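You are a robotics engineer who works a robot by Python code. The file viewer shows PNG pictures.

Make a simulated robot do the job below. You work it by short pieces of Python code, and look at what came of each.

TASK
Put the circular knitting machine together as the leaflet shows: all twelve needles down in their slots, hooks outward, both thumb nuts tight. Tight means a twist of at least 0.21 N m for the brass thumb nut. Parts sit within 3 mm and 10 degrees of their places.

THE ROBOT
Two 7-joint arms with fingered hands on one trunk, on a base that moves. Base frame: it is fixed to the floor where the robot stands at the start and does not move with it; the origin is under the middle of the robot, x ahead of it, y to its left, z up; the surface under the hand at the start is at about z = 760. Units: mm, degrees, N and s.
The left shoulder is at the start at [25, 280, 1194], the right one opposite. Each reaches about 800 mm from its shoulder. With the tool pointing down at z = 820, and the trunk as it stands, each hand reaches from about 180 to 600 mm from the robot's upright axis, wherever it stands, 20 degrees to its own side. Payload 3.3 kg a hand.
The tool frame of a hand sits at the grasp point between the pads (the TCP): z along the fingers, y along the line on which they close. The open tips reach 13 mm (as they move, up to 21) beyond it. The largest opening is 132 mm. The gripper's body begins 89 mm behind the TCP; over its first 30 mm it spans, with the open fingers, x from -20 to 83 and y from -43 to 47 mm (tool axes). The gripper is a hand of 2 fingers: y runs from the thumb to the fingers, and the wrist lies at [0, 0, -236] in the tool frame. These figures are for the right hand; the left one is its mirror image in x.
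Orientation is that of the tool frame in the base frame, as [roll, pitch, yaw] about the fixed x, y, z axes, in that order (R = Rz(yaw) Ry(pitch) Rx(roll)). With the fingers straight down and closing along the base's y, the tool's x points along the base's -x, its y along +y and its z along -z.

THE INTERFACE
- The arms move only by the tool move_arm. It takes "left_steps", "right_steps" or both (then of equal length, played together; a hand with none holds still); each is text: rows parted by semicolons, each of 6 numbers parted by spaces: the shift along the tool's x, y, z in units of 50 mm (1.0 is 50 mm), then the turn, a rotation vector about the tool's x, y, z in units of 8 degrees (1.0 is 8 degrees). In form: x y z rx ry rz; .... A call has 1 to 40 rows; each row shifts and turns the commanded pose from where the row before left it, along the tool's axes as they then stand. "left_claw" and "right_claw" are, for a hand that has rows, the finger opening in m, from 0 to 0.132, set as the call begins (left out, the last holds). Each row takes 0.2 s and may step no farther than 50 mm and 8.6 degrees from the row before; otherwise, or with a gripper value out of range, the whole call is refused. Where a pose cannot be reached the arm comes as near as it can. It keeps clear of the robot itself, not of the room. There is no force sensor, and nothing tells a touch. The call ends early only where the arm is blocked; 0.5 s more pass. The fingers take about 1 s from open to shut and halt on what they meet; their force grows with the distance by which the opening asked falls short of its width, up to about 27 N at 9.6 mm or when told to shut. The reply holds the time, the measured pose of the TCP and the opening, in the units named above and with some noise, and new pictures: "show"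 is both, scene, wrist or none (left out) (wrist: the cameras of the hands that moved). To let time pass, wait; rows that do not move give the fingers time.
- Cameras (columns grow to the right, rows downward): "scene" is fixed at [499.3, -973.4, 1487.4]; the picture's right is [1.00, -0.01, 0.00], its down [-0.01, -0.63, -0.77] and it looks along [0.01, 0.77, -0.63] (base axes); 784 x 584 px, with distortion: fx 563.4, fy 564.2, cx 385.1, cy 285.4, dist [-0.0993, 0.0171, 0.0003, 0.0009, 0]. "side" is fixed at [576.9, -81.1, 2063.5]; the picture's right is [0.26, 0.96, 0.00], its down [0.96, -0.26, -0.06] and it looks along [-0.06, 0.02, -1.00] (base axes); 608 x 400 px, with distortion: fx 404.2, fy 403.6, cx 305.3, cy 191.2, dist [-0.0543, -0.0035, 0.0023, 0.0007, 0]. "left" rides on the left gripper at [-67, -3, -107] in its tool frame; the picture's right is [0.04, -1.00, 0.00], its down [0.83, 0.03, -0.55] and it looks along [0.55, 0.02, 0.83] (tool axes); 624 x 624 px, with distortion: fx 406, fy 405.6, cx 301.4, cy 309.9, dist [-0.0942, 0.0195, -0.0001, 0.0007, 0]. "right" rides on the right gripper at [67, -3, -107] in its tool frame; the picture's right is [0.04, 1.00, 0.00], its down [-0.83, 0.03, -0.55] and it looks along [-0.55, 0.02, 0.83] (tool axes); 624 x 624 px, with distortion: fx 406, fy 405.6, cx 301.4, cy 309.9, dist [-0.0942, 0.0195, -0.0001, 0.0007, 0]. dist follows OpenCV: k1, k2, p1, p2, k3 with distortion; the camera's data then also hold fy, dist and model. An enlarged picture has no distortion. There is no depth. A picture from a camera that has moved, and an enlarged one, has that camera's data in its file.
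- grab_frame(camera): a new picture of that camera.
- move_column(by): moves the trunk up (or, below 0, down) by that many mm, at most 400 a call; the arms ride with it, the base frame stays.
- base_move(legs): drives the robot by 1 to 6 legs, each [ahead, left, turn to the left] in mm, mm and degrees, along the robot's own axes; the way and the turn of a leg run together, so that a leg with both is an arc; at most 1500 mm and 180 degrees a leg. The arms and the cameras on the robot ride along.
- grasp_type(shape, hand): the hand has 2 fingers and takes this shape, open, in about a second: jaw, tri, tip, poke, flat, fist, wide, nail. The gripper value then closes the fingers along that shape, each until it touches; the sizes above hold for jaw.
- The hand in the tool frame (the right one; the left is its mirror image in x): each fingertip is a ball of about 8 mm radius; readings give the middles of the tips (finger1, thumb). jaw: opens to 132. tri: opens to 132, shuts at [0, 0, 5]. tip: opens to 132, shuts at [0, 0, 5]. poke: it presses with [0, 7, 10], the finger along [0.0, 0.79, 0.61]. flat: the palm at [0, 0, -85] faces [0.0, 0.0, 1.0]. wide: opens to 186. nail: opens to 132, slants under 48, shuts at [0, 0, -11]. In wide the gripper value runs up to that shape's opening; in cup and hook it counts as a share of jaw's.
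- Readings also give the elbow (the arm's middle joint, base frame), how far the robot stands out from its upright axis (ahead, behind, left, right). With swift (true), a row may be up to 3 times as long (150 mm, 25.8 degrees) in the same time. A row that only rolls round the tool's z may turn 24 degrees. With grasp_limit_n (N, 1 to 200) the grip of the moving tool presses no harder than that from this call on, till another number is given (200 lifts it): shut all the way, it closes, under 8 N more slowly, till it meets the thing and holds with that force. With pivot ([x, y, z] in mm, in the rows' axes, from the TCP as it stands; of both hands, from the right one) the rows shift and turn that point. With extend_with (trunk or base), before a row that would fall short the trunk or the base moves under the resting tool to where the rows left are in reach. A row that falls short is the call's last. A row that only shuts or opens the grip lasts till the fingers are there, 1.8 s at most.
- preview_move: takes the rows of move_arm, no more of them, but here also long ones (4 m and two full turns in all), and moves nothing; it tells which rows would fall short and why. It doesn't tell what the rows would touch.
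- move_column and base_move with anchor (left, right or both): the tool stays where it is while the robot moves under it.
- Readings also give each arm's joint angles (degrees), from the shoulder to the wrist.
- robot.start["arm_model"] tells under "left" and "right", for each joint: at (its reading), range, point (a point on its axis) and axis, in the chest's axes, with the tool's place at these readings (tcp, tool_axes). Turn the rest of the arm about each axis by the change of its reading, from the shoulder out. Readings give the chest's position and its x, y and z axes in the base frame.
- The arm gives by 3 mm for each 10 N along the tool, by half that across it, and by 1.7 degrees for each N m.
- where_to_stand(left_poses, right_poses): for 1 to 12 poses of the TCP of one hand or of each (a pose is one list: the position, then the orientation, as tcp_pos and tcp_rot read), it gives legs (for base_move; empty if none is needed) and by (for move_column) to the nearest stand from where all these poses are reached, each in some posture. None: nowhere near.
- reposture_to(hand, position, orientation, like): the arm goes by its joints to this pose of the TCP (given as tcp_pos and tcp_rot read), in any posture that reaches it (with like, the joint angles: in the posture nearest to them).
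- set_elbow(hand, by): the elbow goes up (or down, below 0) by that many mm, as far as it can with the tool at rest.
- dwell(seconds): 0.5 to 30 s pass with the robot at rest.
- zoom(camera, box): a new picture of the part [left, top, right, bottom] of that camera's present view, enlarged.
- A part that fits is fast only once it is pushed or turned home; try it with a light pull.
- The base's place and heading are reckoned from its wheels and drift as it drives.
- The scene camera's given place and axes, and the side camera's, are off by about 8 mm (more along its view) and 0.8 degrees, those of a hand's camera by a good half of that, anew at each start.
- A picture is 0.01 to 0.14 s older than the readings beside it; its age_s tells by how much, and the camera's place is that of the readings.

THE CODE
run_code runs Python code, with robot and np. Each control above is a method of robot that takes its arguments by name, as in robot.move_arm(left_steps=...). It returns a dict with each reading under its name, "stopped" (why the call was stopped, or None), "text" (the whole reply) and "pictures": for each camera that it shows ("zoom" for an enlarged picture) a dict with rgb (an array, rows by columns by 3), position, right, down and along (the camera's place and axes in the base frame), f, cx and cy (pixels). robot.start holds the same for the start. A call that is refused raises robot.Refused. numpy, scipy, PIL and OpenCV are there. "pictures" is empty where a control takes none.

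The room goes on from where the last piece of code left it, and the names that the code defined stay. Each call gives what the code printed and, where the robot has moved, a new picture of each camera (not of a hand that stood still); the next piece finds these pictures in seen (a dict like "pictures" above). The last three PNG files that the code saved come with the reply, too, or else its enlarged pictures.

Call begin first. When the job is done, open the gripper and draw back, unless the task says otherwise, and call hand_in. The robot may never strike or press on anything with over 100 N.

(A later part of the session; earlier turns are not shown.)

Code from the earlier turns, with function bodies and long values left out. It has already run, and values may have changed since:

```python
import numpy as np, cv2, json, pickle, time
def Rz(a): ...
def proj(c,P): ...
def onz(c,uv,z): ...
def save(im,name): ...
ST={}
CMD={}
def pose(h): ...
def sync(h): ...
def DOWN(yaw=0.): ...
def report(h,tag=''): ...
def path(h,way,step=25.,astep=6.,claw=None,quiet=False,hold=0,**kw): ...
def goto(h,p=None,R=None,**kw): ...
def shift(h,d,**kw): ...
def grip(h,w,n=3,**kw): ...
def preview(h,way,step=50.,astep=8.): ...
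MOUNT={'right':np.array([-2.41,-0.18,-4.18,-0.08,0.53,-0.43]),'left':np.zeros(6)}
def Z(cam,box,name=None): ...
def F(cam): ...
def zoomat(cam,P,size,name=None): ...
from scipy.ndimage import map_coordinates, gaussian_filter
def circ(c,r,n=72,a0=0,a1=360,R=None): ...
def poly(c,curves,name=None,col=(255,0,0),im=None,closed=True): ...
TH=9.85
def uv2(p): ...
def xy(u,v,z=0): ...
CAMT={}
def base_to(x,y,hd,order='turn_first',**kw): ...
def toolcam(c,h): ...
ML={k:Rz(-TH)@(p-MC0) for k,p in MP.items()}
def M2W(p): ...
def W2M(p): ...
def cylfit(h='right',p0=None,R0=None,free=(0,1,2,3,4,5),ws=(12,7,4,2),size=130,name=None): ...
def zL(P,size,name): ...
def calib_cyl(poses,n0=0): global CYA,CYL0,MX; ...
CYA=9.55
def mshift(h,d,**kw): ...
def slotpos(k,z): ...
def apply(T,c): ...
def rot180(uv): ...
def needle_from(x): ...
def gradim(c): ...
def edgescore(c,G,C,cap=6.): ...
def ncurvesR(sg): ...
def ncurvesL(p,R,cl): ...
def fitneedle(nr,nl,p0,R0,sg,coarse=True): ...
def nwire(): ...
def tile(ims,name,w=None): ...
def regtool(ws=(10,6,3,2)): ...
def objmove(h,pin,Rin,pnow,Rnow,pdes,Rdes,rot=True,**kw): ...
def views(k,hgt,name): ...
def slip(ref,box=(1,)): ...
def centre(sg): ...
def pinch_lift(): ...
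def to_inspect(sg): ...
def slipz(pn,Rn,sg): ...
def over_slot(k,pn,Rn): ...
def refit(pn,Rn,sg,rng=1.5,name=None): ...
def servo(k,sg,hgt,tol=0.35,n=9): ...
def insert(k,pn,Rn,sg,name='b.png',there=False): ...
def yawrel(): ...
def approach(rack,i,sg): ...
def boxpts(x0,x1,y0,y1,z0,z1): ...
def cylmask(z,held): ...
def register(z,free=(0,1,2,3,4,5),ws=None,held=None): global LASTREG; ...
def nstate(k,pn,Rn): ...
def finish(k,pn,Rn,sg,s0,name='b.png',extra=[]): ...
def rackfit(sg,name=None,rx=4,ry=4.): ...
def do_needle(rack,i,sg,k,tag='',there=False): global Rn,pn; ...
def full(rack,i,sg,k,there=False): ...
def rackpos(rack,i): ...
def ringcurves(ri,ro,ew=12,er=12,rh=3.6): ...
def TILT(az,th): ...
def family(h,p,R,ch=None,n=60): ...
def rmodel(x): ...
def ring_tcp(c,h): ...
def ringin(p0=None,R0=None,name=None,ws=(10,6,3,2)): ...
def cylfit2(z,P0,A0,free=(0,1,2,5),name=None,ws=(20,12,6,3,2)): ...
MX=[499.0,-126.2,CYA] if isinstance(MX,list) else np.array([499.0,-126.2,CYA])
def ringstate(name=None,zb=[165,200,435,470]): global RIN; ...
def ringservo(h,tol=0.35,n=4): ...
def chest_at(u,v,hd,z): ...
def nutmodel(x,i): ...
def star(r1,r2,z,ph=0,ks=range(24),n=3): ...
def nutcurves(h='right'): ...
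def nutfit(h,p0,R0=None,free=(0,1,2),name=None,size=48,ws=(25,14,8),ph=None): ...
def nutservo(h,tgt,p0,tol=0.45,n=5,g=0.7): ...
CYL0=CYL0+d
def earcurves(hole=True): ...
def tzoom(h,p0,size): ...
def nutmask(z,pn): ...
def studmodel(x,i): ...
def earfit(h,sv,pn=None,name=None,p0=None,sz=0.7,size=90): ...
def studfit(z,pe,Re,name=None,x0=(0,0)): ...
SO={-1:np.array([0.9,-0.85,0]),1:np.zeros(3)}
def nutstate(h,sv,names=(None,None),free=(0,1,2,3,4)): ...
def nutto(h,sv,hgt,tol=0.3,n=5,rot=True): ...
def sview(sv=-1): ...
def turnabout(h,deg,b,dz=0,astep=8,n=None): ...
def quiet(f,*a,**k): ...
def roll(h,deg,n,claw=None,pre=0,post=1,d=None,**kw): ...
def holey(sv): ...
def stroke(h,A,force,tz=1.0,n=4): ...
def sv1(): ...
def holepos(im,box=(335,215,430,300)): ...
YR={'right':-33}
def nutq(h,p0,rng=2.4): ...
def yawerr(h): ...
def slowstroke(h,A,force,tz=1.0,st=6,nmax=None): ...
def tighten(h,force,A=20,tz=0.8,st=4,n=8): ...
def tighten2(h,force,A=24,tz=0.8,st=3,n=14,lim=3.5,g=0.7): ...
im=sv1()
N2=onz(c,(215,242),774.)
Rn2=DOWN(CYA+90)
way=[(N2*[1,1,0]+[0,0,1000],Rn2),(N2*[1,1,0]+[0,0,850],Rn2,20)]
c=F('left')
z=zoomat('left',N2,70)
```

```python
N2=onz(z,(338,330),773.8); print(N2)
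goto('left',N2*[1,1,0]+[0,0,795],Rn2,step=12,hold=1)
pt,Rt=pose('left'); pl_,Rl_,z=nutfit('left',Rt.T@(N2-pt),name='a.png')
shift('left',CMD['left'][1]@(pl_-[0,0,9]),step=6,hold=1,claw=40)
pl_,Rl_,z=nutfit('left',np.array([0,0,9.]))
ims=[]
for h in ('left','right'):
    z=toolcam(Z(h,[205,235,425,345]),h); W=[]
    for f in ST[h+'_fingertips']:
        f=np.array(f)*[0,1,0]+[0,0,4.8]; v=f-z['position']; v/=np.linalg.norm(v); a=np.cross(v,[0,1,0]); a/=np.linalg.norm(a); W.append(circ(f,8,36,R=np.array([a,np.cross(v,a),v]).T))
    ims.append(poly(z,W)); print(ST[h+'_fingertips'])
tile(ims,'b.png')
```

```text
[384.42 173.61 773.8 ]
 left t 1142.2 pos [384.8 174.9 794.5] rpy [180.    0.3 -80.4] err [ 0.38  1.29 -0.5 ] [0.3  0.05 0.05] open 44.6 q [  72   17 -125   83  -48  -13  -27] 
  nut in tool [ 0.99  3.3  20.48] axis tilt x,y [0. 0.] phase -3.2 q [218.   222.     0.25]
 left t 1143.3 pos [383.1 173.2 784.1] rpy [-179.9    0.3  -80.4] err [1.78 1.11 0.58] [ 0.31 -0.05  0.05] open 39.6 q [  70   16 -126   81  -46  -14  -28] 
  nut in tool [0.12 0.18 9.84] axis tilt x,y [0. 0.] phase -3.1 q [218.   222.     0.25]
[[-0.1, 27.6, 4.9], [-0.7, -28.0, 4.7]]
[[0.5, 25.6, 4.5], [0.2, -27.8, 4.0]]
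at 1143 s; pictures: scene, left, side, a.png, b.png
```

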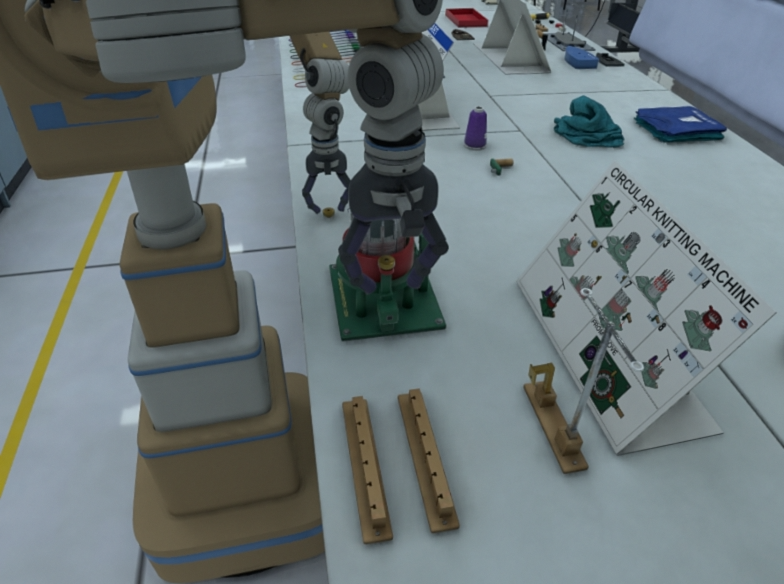

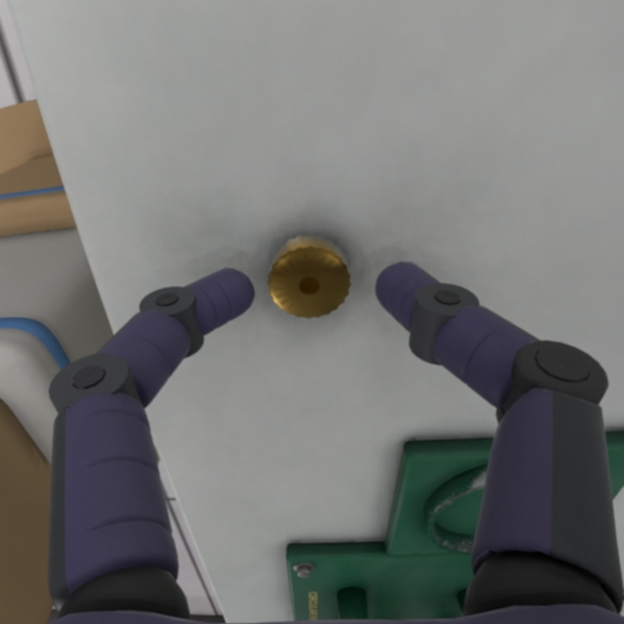

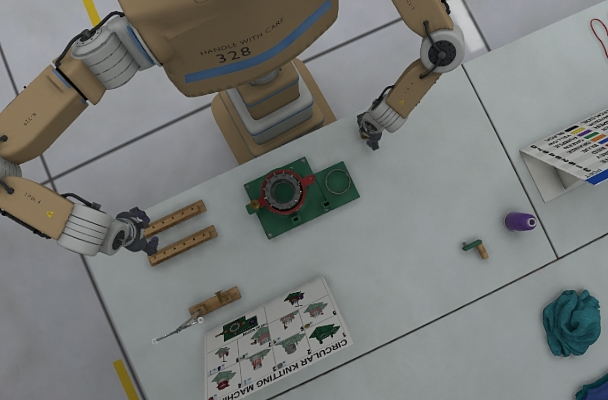

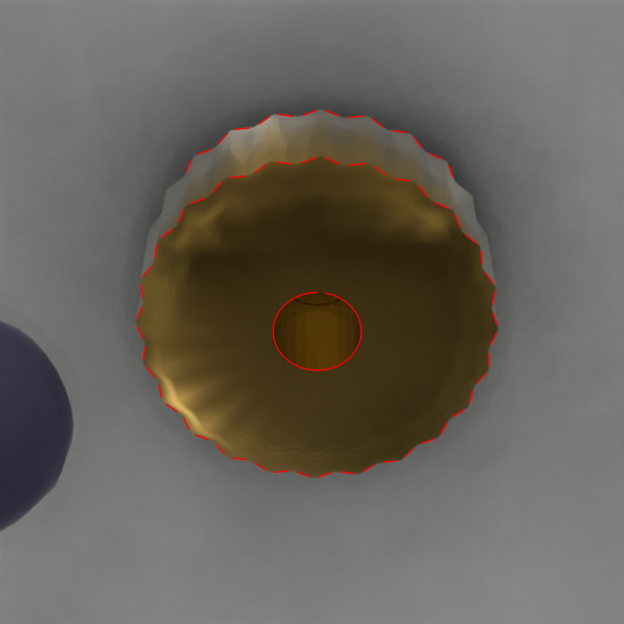

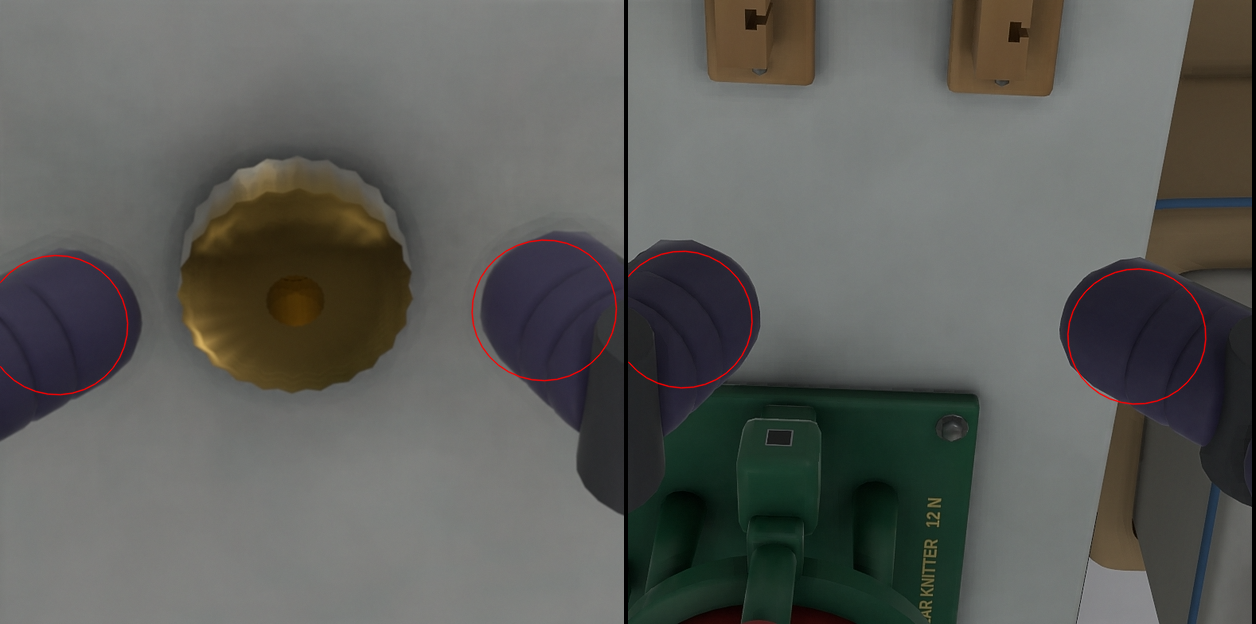

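```python
def rollcal(h,p0,seq=(50,-100,100,-100,100,-50)):
    A=[];b=[]; ang=0; p=p0
    for d in seq:
        roll(h,d,int(np.ceil(abs(d)/22))); ang+=d
        p,R,z=quiet(nutfit,h,p*[0,0,1]); Rt=pose(h)[1]; print(ang,p)
        # nut = tcp + Rt(p-c): constant  ->  Rt p = Rt c + k
        A.append(np.c_[Rt[:2,:2],np.eye(2)]); b.append((Rt@(p*[1,1,0]))[:2])
    x,res,_,_=np.linalg.lstsq(np.concatenate(A),np.concatenate(b),rcond=None); print('axis at',x[:2],'rms',np.sqrt(res/(2*len(seq)-4))); return x[:2]
cL=rollcal('left',pl_)
```

```text
50 [-0.6  -1.62  9.53]
-50 [ 0.04 -0.99  9.19]
50 [-0.35 -0.78  9.51]
-50 [-0.06 -0.65  8.87]
50 [-0.86 -1.57  9.36]
0 [-0.06 -0.65  9.42]
axis at [-0.05 -1.3 ] rms [0.32]
at 1151 s; pictures: scene, side, 2246_zoom.png, 2248_zoom.png, 2250_zoom.png
```

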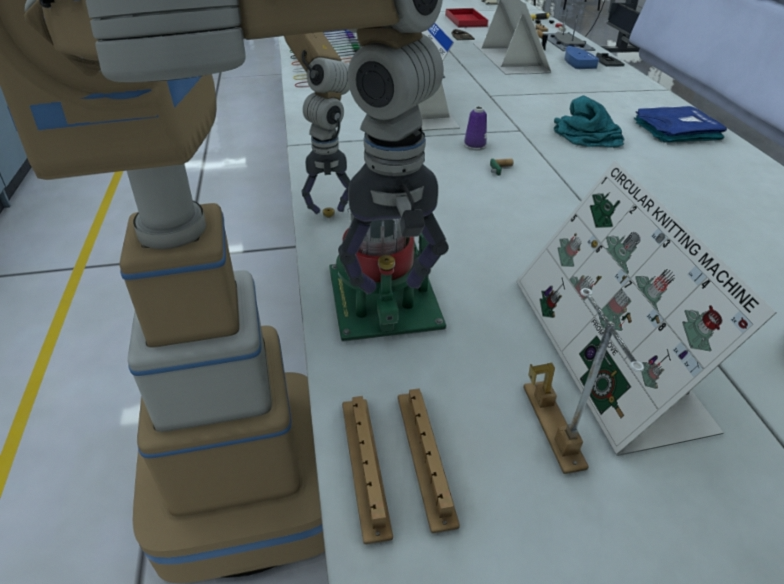

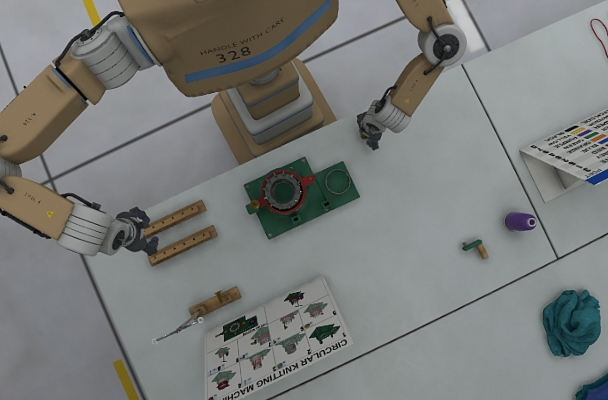

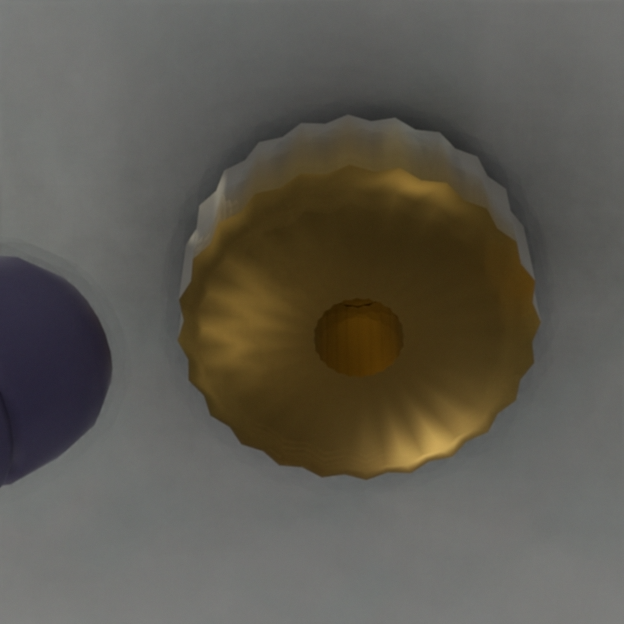

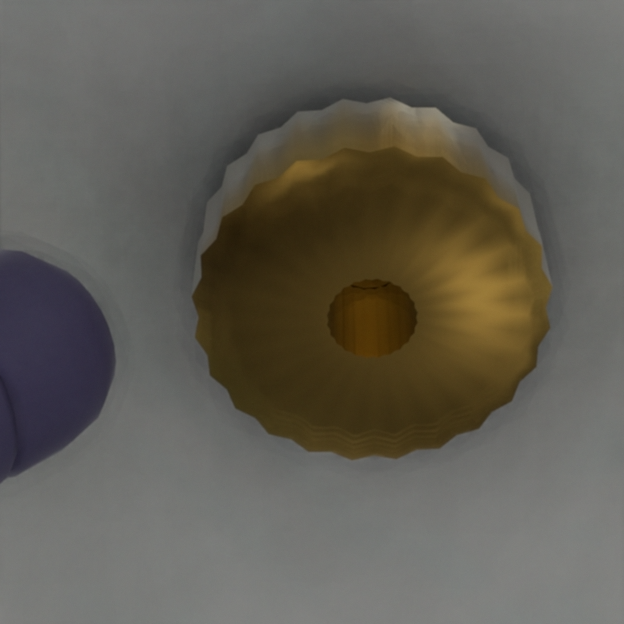

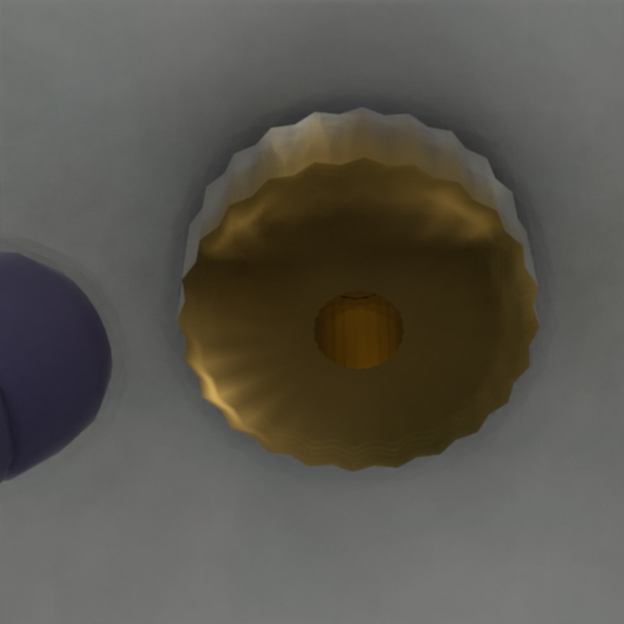

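```python
MOUNT['left']=np.array(MOUNT['left'],float); MOUNT['left'][:3]+=np.array(CAMT['left'][1]).T@[-0.1,1.3,0]
pl_=nutservo('left',np.array([0,0,1.6]),np.array([0,0.6,9.4]))
grip('left',31,n=3,quiet=True); grip('left',0,n=6,grasp_limit_n=12); print(ST['left_fingertips'])
pl_,Rl_,z=nutfit('left',pl_,free=(0,1,2,3,4))
shift('left',[0,0,24],step=6,hold=1)
pl_,Rl_,z=nutfit('left',pl_,free=(0,1,2,3,4),name='b.png')
```

```text
nut in tool [-0.15  0.65  9.43] axis tilt x,y [0. 0.] phase -3.2 q [218.   222.     0.26]
  nut in tool [0.05 0.37 1.32] axis tilt x,y [0. 0.] phase -3.4 q [217.   222.     0.26]
 left t 1155.2 pos [381.5 173.4 774.8] rpy [179.8   0.  -80.3] err [ 0.84  1.26 -0.89] [-0.03  0.2   0.15] open 22.0 q [  62   20 -111   77  -53  -19  -37] 
[[-0.3, 20.1, 4.8], [0.3, -19.0, 5.7]]
  nut in tool [-0.04  0.83  0.29] axis tilt x,y [0.12 0.55] phase 1.8 q [204.   222.     0.25]
 left t 1156.4 pos [380.6 173.1 800.5] rpy [179.9   0.  -80.3] err [-0.06  0.96  0.81] [-0.02  0.1   0.15] open 22.0 q [  64   22 -110   83  -58  -20  -34] 
  nut in tool [-0.02  0.83  0.3 ] axis tilt x,y [0.1  0.45] phase 1.9 q [206.   222.     0.29]
at 1156 s; pictures: scene, left, side, b.png
```

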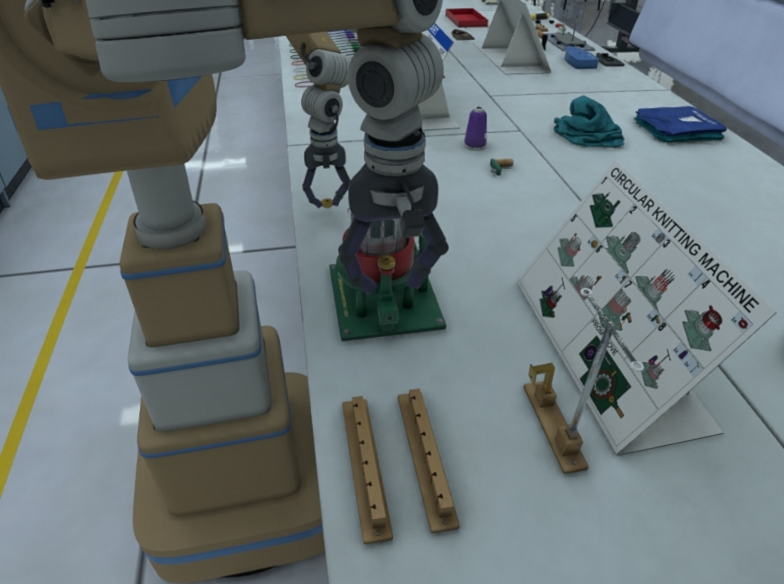

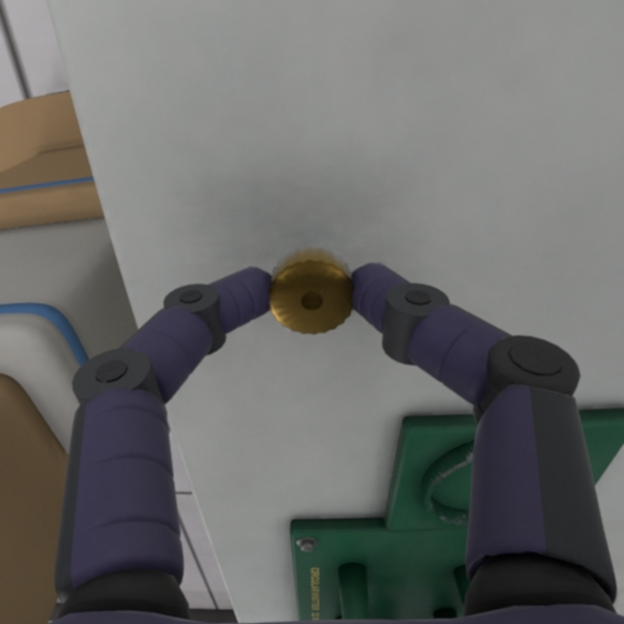

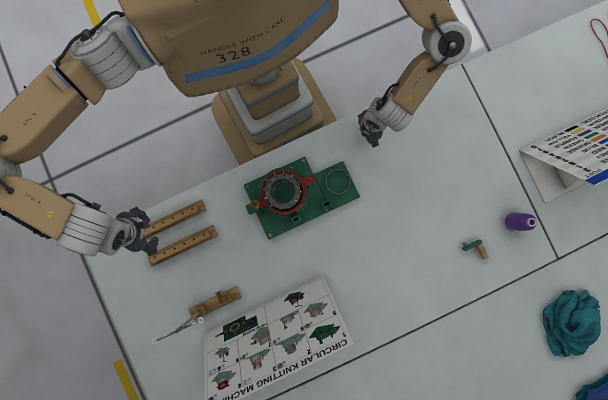

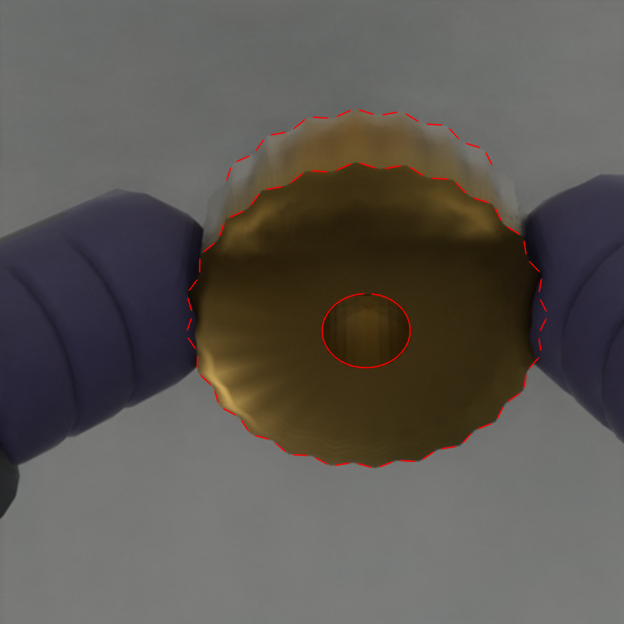

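```python
goto('left',M2W([-10,290,1040]),Rn2,step=25,hold=1) if False else path('left',[(CMD['left'][0]*[1,1,0]+[0,0,900],None),(M2W([-10,290,1040]),Rn2)],step=25,hold=1)
goto('right',M2W([10,-170,1090]),DOWN(CYA+90),step=30,hold=1)
b=xy(92,-302); base_to(b[0],b[1],TH-1,order='move_first'); print(W2M(CMD['left'][0]),W2M(CMD['right'][0]))
pl_,Rl_,z=nutfit('left',pl_,free=(0,1,2,3,4))
z=Z('left',[180,70,440,330]); save(z['rgb'],'a.png')
```

```text
left t 1159.5 pos [ 443.6  158.  1040.3] rpy [179.8   0.  -80.3] err [2.16 2.34 0.3 ] [-0.03  0.2   0.15] open 21.9 q [ 106   18 -114  101  -69   12  -12] 
 right t 1161.4 pos [ 536.5 -293.5 1090.7] rpy [179.9   0.  -80.6] err [-0.98  1.15  0.7 ] [-0.02  0.1  -0.15] open 37.6 q [ 120   38 -121  112  -71   17  -16] 
base [140.8, -283.3, 8.6] None [444.0, 299.0, 411.0, 513.0]
[   4.56   71.8  1041.  ] [ -12.81 -387.68 1091.6 ]
  nut in tool [-0.07  0.84  0.12] axis tilt x,y [0.11 0.65] phase 2.3 q [202.   222.     0.25]
at 1164 s; pictures: scene, right, left, side, a.png
```

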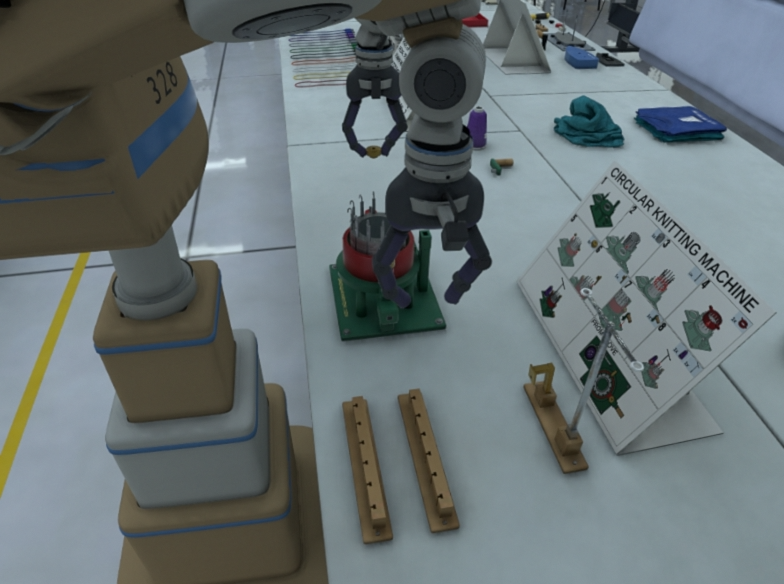

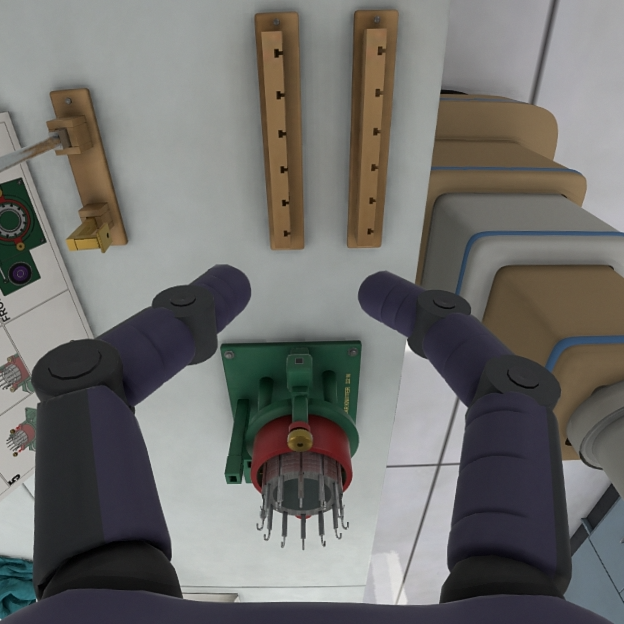

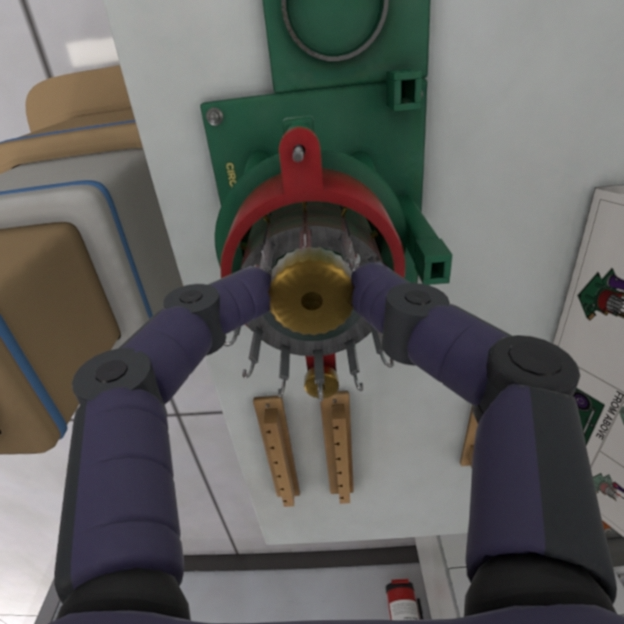

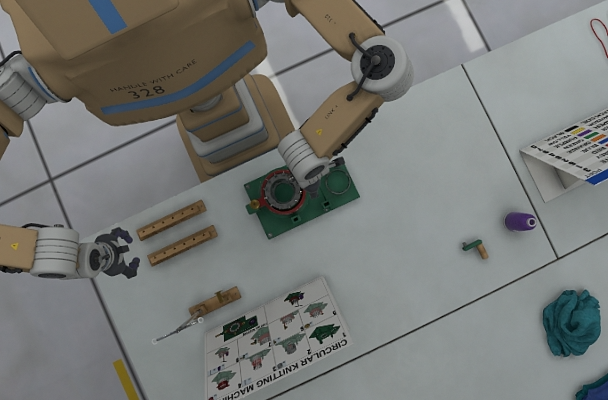

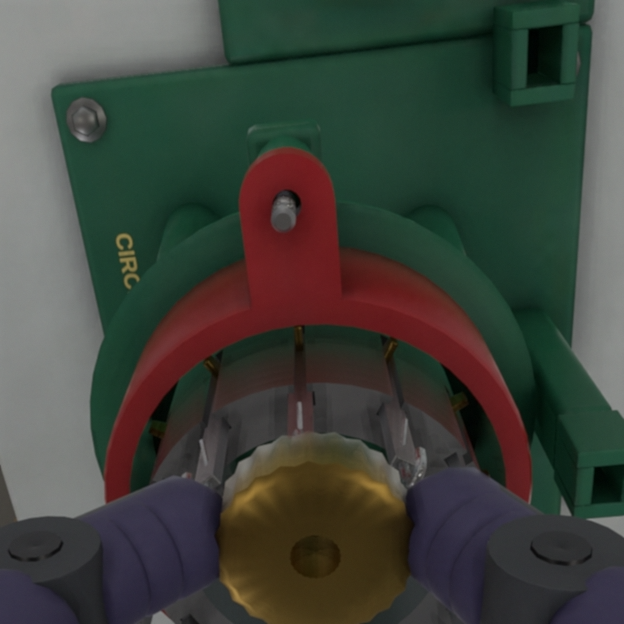

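```python
obs={'stud2':(284,220),'post':(607,485),'mast':(548,57),'b3':(87,121)}; D=[]
for k,uv in obs.items():
    P=onz(z,uv,ML[k][2]+(1.2 if k=='stud2' else 0)); D.append(W2M(P)-ML[k]); print(k,D[-1])
d=Rz(CYA)@(np.mean(D,0)*[1,1,0]); MX[:2]+=d[:2]; CYL0=CYL0+d
way=[(M2W([0,90,1020]),DOWN(CYA+90+28)),(M2W([0,88,965]),DOWN(CYA+90+28),12)]
print(preview('left',way+[(M2W([0,88,915]),DOWN(CYA+90+33)),(M2W([0,88,915]),DOWN(CYA+90-33))])[:200])
path('left',way,step=20,hold=1)
pe,Re,z=earfit('left',1,pl_,'a.png'); xs=studfit(z,pe,Re,'b.png')
```

```text
stud2 [-0.51 -2.26  1.2 ]
post [-1.53 -3.08 -0.  ]
mast [ 0.23 -3.35 -0.  ]
b3 [-0.57 -3.29 -0.  ]
every row is in reach
left fingertips at the last pose, as now bent (base frame): [[466.0, -37.0, 910.0], [500.0, -52.0, 911.0]]
 left t 1166.3 pos [484.3 -44.7 962.8] rpy [-179.9   -0.1  -52.4] err [-0.43  0.24 -2.2 ] [-0.02 -0.14  0.05] open 21.9 q [  94   20 -114   98  -67    0   16] 
  ear in tool [-0.76 -2.24 63.24] by readings [ 1.21 -0.36 63.96] [111.   156.     0.25]
fit [-0.65  1.05 13.12] n 48 med 0.49
at 1166 s; pictures: scene, left, side, a.png, b.png
```

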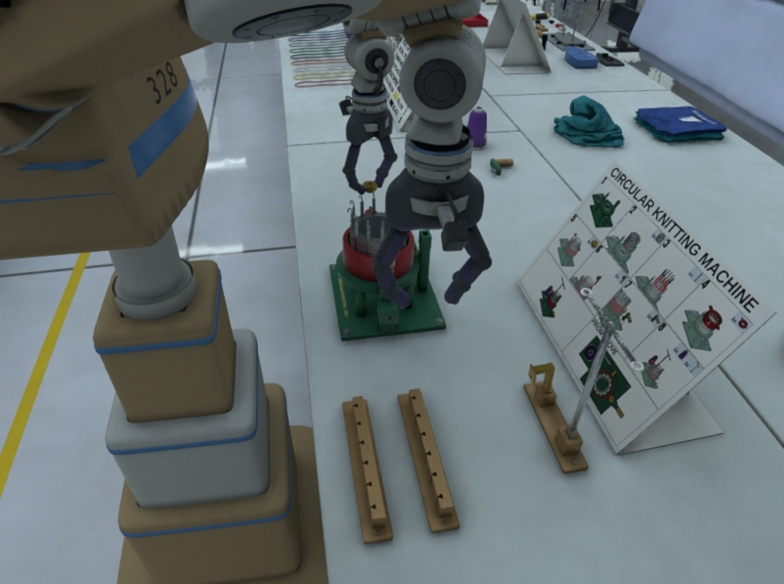

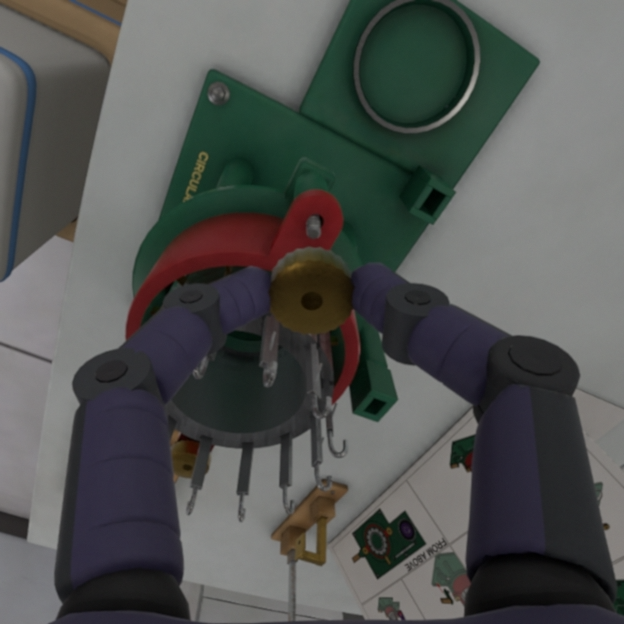

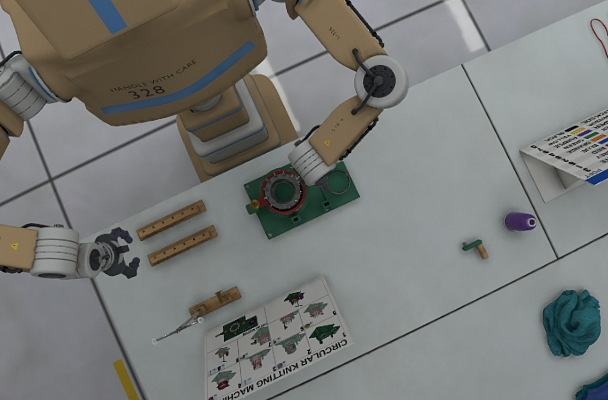

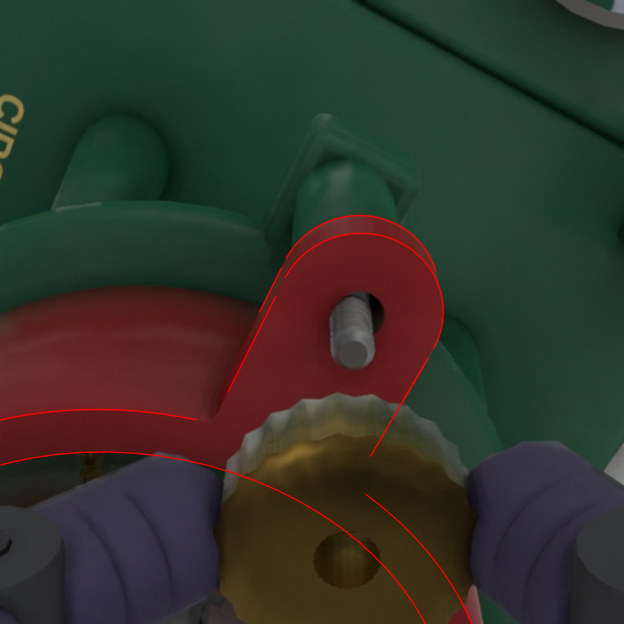

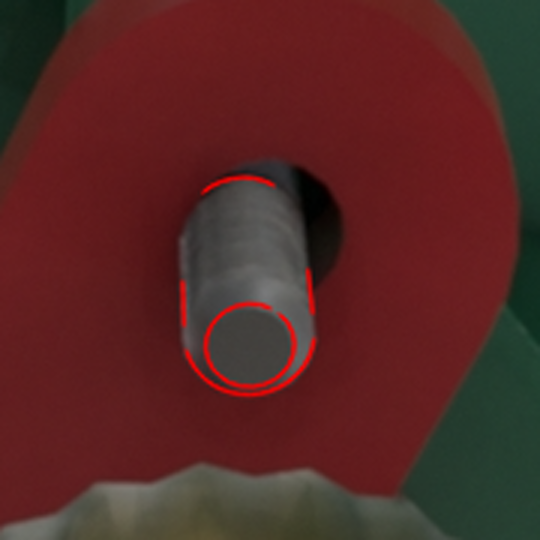

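```python
SO[1]=np.array([-0.6,1.0,0]); NS={'p':pl_,'R':Rl_}
e=nutto('left',1,28,tol=0.6,n=2)
e=nutto('left',1,17.3,tol=0.35,n=6)
if np.abs(e[:2]).max()<0.6:
    z0=NS['p'][2]
    for i in range(4):
        shift('left',[0,0,-2.0]-Rz(CYA+90)@[e[0],e[1],0]*0.5,step=1,hold=1,quiet=True)
        e,ax,b=nutstate('left',1,('a.png','b.png'))
        if NS['p'][2]<z0-0.5: break
```

```text
nut in tool [-0.05  0.85  0.15] axis tilt x,y [0.18 0.65] phase 2.4 q [197.   222.     0.26]
  ear in tool [-0.75 -2.24 63.26] by readings [ 1.21 -0.36 63.96] [111.   156.     0.24]
nut bottom rel. stud base (out,side,up) [-1.48  1.35 49.1 ] tilt [-0.59  0.59]
  nut in tool [-0.05  0.84  0.16] axis tilt x,y [0.15 0.46] phase 2.4 q [203.   222.     0.26]
  ear in tool [ 0.6  -0.18 42.83] by readings [ 0.31  1.79 43.89] [100.   156.     0.25]
nut bottom rel. stud base (out,side,up) [ 0.93 -0.2  28.68] tilt [-0.02 -0.32]
  nut in tool [-0.04  0.84  0.18] axis tilt x,y [0.11 0.44] phase 2.4 q [204.   222.     0.26]
  ear in tool [ 0.59 -0.18 42.83] by readings [ 0.31  1.79 43.89] [101.   156.     0.26]
nut bottom rel. stud base (out,side,up) [ 0.91 -0.21 28.66] tilt [ 0.03 -0.32]
  nut in tool [-0.05  0.85  0.14] axis tilt x,y [0.13 0.43] phase 2.4 q [208.   222.     0.27]
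  ear in tool [-0.24 -1.68 31.38] by readings [ 2.49 -0.22 33.54] [ 90.   156.     0.33]
nut bottom rel. stud base (out,side,up) [-0.54  1.05 17.25] tilt [0.16 0.28]
  nut in tool [-0.06  0.85  0.12] axis tilt x,y [0.12 0.43] phase 2.4 q [204.   222.     0.26]
  ear in tool [-0.78 -0.5  31.71] by readings [ 0.22  1.36 32.86] [ 91.   156.     0.26]
nut bottom rel. stud base (out,side,up) [-0.46 -0.27 17.6 ] tilt [0.14 0.22]
  nut in tool [-0.04  0.85  0.15] axis tilt x,y [0.12 0.42] phase 2.4 q [206.   222.     0.25]
  ear in tool [-0.32 -0.54 31.76] by readings [ 2.02  2.47 32.48] [ 87.   156.     0.32]
nut bottom rel. stud base (out,side,up) [-0.1  -0.01 17.61] tilt [0.13 0.23]
  nut in tool [-0.07  0.81  0.1 ] axis tilt x,y [0.12 0.32] phase 2.4 q [203.   222.     0.25]
  ear in tool [-0.34  0.52 29.94] by readings [ 0.6   2.76 31.42] [ 91.   156.     0.41]
nut bottom rel. stud base (out,side,up) [ 0.41 -1.   15.84] tilt [ 0.2  -0.01]
  nut in tool [-0.06  0.8   0.11] axis tilt x,y [0.16 0.33] phase 2.5 q [206.   222.     0.26]
  ear in tool [-0.44 -0.16 27.91] by readings [ 1.28  2.73 29.24] [ 88.  156.    0.3]
nut bottom rel. stud base (out,side,up) [-0.02 -0.39 13.81] tilt [0.17 0.18]
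  nut in tool [-0.08  0.8   0.08] axis tilt x,y [0.1  0.38] phase 2.5 q [203.   222.     0.26]
  ear in tool [-0.21 -0.15 25.75] by readings [-0.48  2.82 26.85] [ 89.   156.     0.29]
nut bottom rel. stud base (out,side,up) [ 0.17 -0.32 11.68] tilt [0.16 0.2 ]
  nut in tool [-0.07  0.79  0.09] axis tilt x,y [0.08 0.37] phase 2.5 q [204.   222.     0.27]
  ear in tool [ 0.38 -0.96 23.18] by readings [ 1.88  1.43 23.99] [ 89.   156.     0.28]
nut bottom rel. stud base (out,side,up) [0.29 0.66 9.09] tilt [0.22 0.19]
at 1173 s; pictures: scene, left, side, a.png, b.png
```

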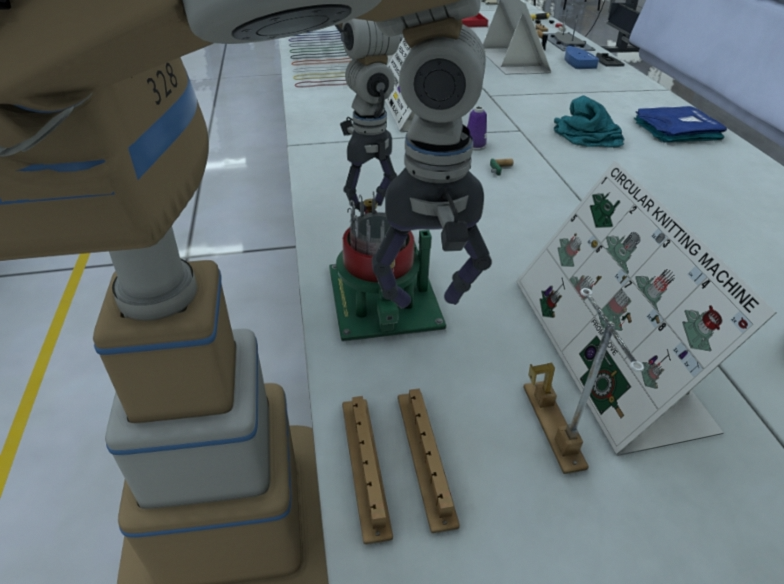

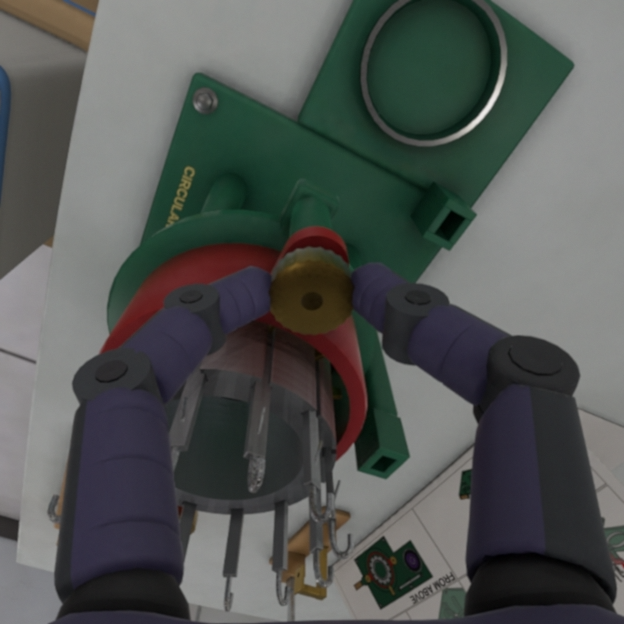

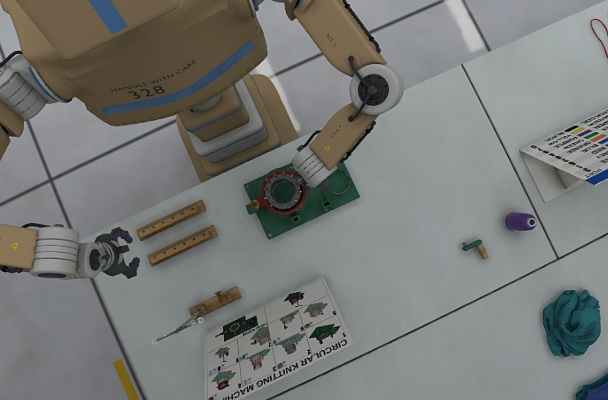

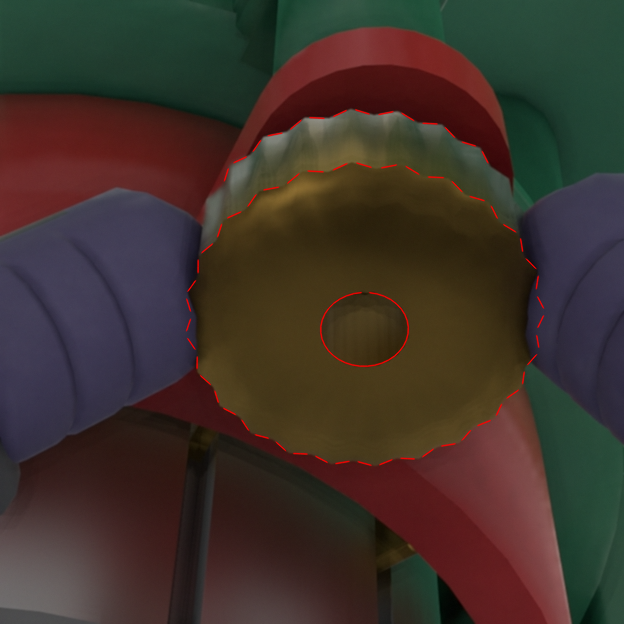

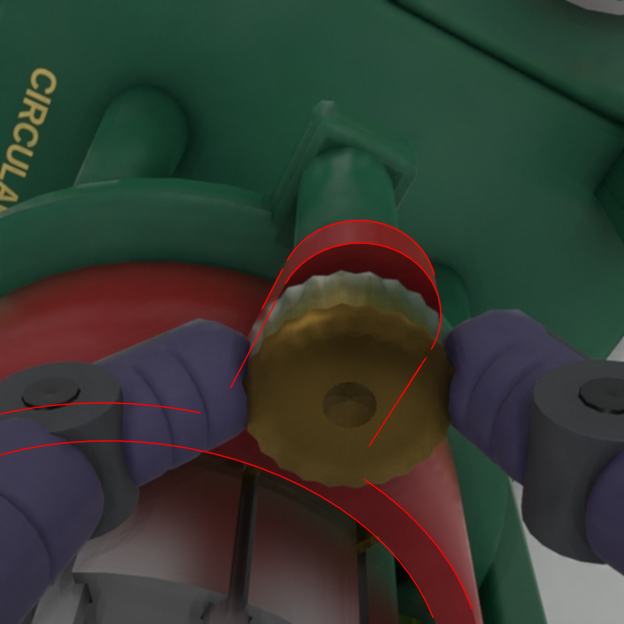

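```python
for i in range(6):
    shift('left',[0,0,-1.2]-Rz(CYA+90)@[e[0],e[1],0]*0.3,step=1,hold=1,quiet=True)
    e,ax,b=nutstate('left',1)
    if NS['p'][2]<z0-0.45: break
turnabout('left',-28,NS['p']); e,ax,b=nutstate('left',1)
turnabout('left',-28,NS['p']); e,ax,b=nutstate('left',1,('a.png',None)); report('left')
save(zoomat('scene',M2W([0,88,920]),110)['rgb'],'b.png')
```

```text
nut in tool [-0.04  0.75  0.08] axis tilt x,y [1.41 0.37] phase 2.5 q [202.   222.     0.25]
  ear in tool [-0.54 -0.87 21.91] by readings [ 0.19  0.9  23.95] [ 88.   156.     0.37]
nut bottom rel. stud base (out,side,up) [-0.2   0.25  7.84] tilt [-0.88 -0.46]
  nut in tool [-0.02  0.82  0.37] axis tilt x,y [0.36 0.15] phase 2.6 q [204.   222.     0.25]
  ear in tool [ 0.15 -0.4  20.56] by readings [ 1.92  0.35 21.66] [ 83.   156.     0.27]
nut bottom rel. stud base (out,side,up) [0.32 0.16 6.19] tilt [ 0.19 -0.05]
  nut in tool [-0.11  0.82 -0.06] axis tilt x,y [0.38 0.12] phase 2.5 q [208.   222.     0.27]
  ear in tool [ 0.08 -0.47 19.92] by readings [ 1.77  0.44 21.59] [ 83.   156.     0.25]
nut bottom rel. stud base (out,side,up) [0.3  0.24 5.98] tilt [ 0.14 -0.11]
  nut in tool [-0.28  0.82 -0.53] axis tilt x,y [0.42 0.08] phase 2.6 q [207.   222.     0.26]
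  ear in tool [-0.1  -0.46 19.41] by readings [ 1.56  0.43 21.08] [ 81.  156.    0.3]
nut bottom rel. stud base (out,side,up) [0.3  0.23 5.94] tilt [ 0.11 -0.15]
  nut in tool [-0.39  0.83 -0.47] axis tilt x,y [0.44 0.62] phase 3.8 q [206.   222.     0.25]
  ear in tool [-0.7  -0.29 19.57] by readings [ 0.66  0.94 19.79] [ 90.   156.     0.39]
nut bottom rel. stud base (out,side,up) [ 0.41 -0.1   6.05] tilt [-0.19  0.02]
  nut in tool [-0.31  1.05 -0.62] axis tilt x,y [0.35 0.5 ] phase 4.0 q [207.   222.     0.26]
  ear in tool [-0.95  0.53 19.16] by readings [-0.31  0.59 20.95] [ 89.   156.     0.26]
nut bottom rel. stud base (out,side,up) [ 0.29 -0.46  5.78] tilt [-0.06 -0.06]
 left t 1178.8 pos [485.8 -44.8 919.9] rpy [ 179.4   -0.3 -108.4] err [ 0.15 -0.23  0.34] [0.09 0.07 0.05] open 22.6 q [  94   15 -127   93  -54    2  -40]
at 1179 s; pictures: scene, left, side, a.png, b.png
```

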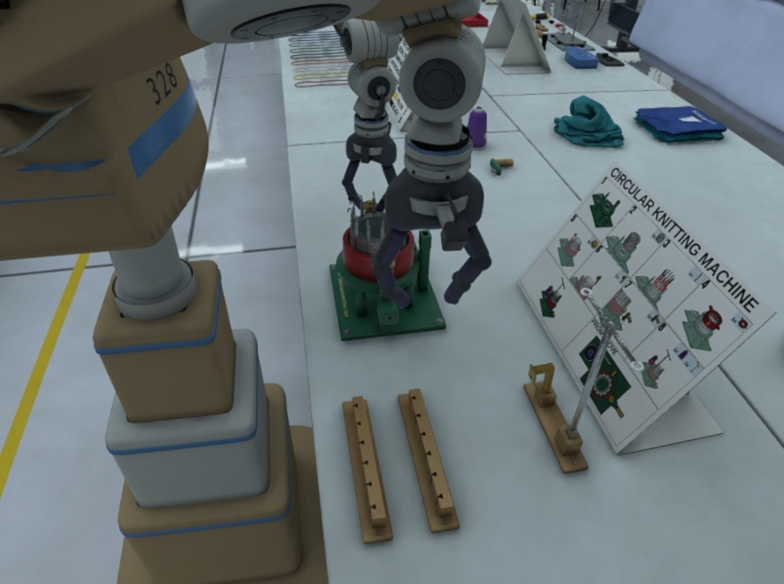

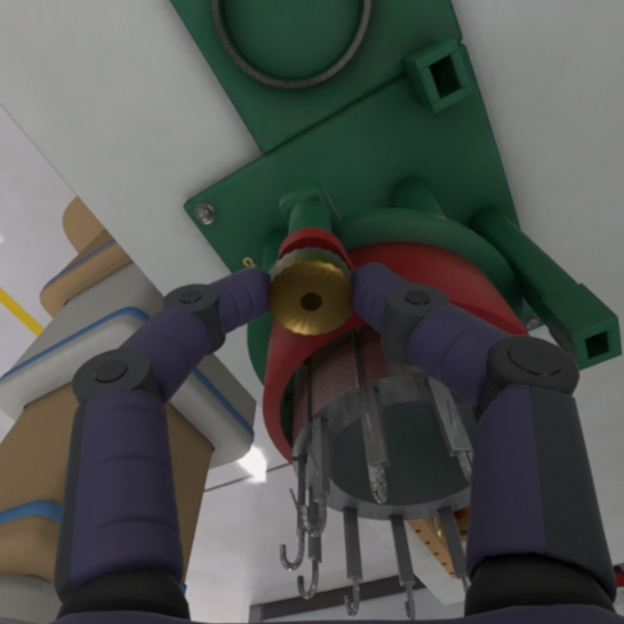

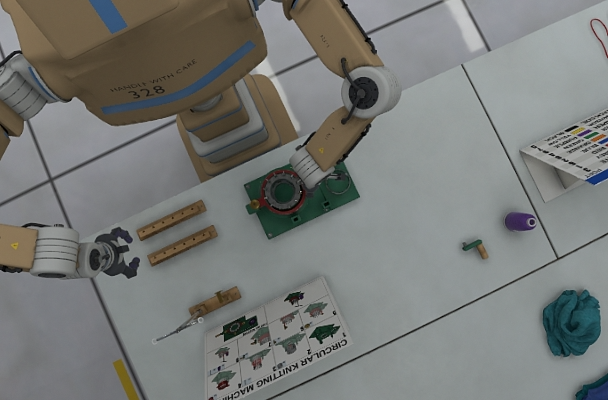

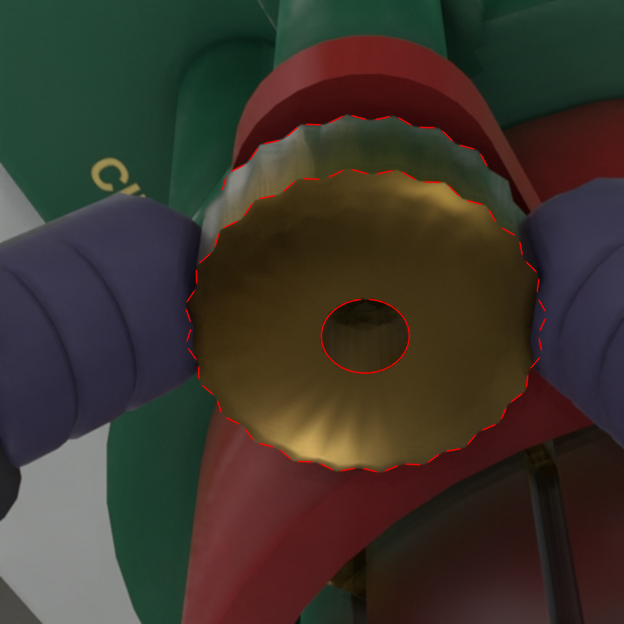

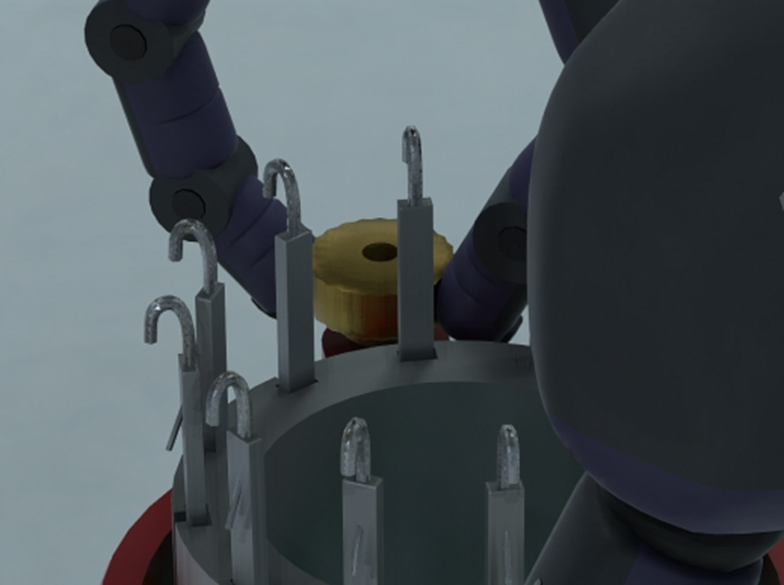

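```python
grip('left',36,n=4,quiet=True)
goto('left',CMD['left'][0]+[0,0,1.2],DOWN(CYA+90-33),hold=1)
uv=proj(F('scene'),M2W([0,88,920]))[0]; SB2=[int(uv[0]-22),int(uv[1]-22),int(uv[0]+22),int(uv[1]+22)]
def sv2(): return Z('scene',SB2)['rgb']
def holey2(im,c0):
    L=np.log(gaussian_filter(im.astype(float).mean(2),1)+5)[:,c0[0]-8:c0[0]+9].mean(1); g=np.gradient(L); a=c0[1]-25
    j=a+g[a:a+55].argmin(); return round(float(j+0.5*(g[j-1]-g[j+1])/(g[j-1]-2*g[j]+g[j+1])),1)
IM2=[sv2()]; c0=holepos(IM2[0],(330,200,440,300)); c0=(int(c0[0]),int(c0[1])); last=holey2(IM2[0],c0); print(c0,last); NST2=0
for i in range(10):
    r=stroke('left',33,12,tz=0.8); NST2+=1; im=sv2(); y=holey2(im,c0); print(NST2,np.round(r[0],1),np.round(r[2],1),'dphase %.1f %.1f'%r[3:5],y,round(y-last,1),'z',ST['left_tcp_pos'][2],ST['clock']); last=y
report('left'); tile([IM2[0],im],'a.png')
```

```text
left t 1181.0 pos [484.8 -44.  920.2] rpy [ 180.     0.2 -113.1] err [-0.85  0.57 -0.56] [ 0.18 -0.08  0.35] open 36.4 q [  94   15 -128   94  -53    1  -44] 
(383, 246) 234.4
1 [-0.6  0.   0.6] [-0.4  0.1  0.1] dphase 0.1 2.1 235.1 0.7 z 919.4 1186.4
2 [-0.2 -0.2  0.7] [0.3 0.  0.2] dphase 0.7 2.5 236.5 1.4 z 920.9 1191.8
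3 [-0.1  0.4  1.1] [-0.1 -0.3  0.8] dphase 1.6 3.7 237.4 0.9 z 920.1 1196.8
4 [0.5 0.2 0.8] [0.1 0.1 1. ] dphase 0.8 3.3 238.5 1.1 z 920.0 1201.8
5 [0.2 0.2 1.4] [ 0.1 -0.1  1.7] dphase -0.1 4.7 239.4 0.9 z 921.1 1206.8
6 [-0.1 -0.1  0.8] [ 0.3 -0.1  0.5] dphase 0.1 7.0 240.5 1.1 z 920.8 1212.6
7 [0.3 0.4 0.5] [0.1 0.2 0.4] dphase -0.1 6.8 241.5 1.0 z 920.4 1217.7
8 [0.  0.4 0.5] [-0.6  0.2  0.9] dphase 0.9 6.5 242.4 0.9 z 919.9 1223.1
9 [-0.4 -0.4  0.9] [-0.1  0.3  0.6] dphase 1.6 6.6 243.4 1.0 z 919.7 1228.6
10 [-0.6 -0.  -0. ] [-0.4 -0.3  0.3] dphase 0.7 3.5 244.4 1.0 z 918.8 1233.7
 left t 1233.7 pos [484.3 -43.5 918.8] rpy [ 179.9    0.1 -113.6] err [-0.84 -0.94 -0.9 ] [ 0.13  0.05 -0.15] open 23.4 q [  96   15 -127   96  -54    2  -43]
at 1234 s; pictures: scene, left, side, a.png
```

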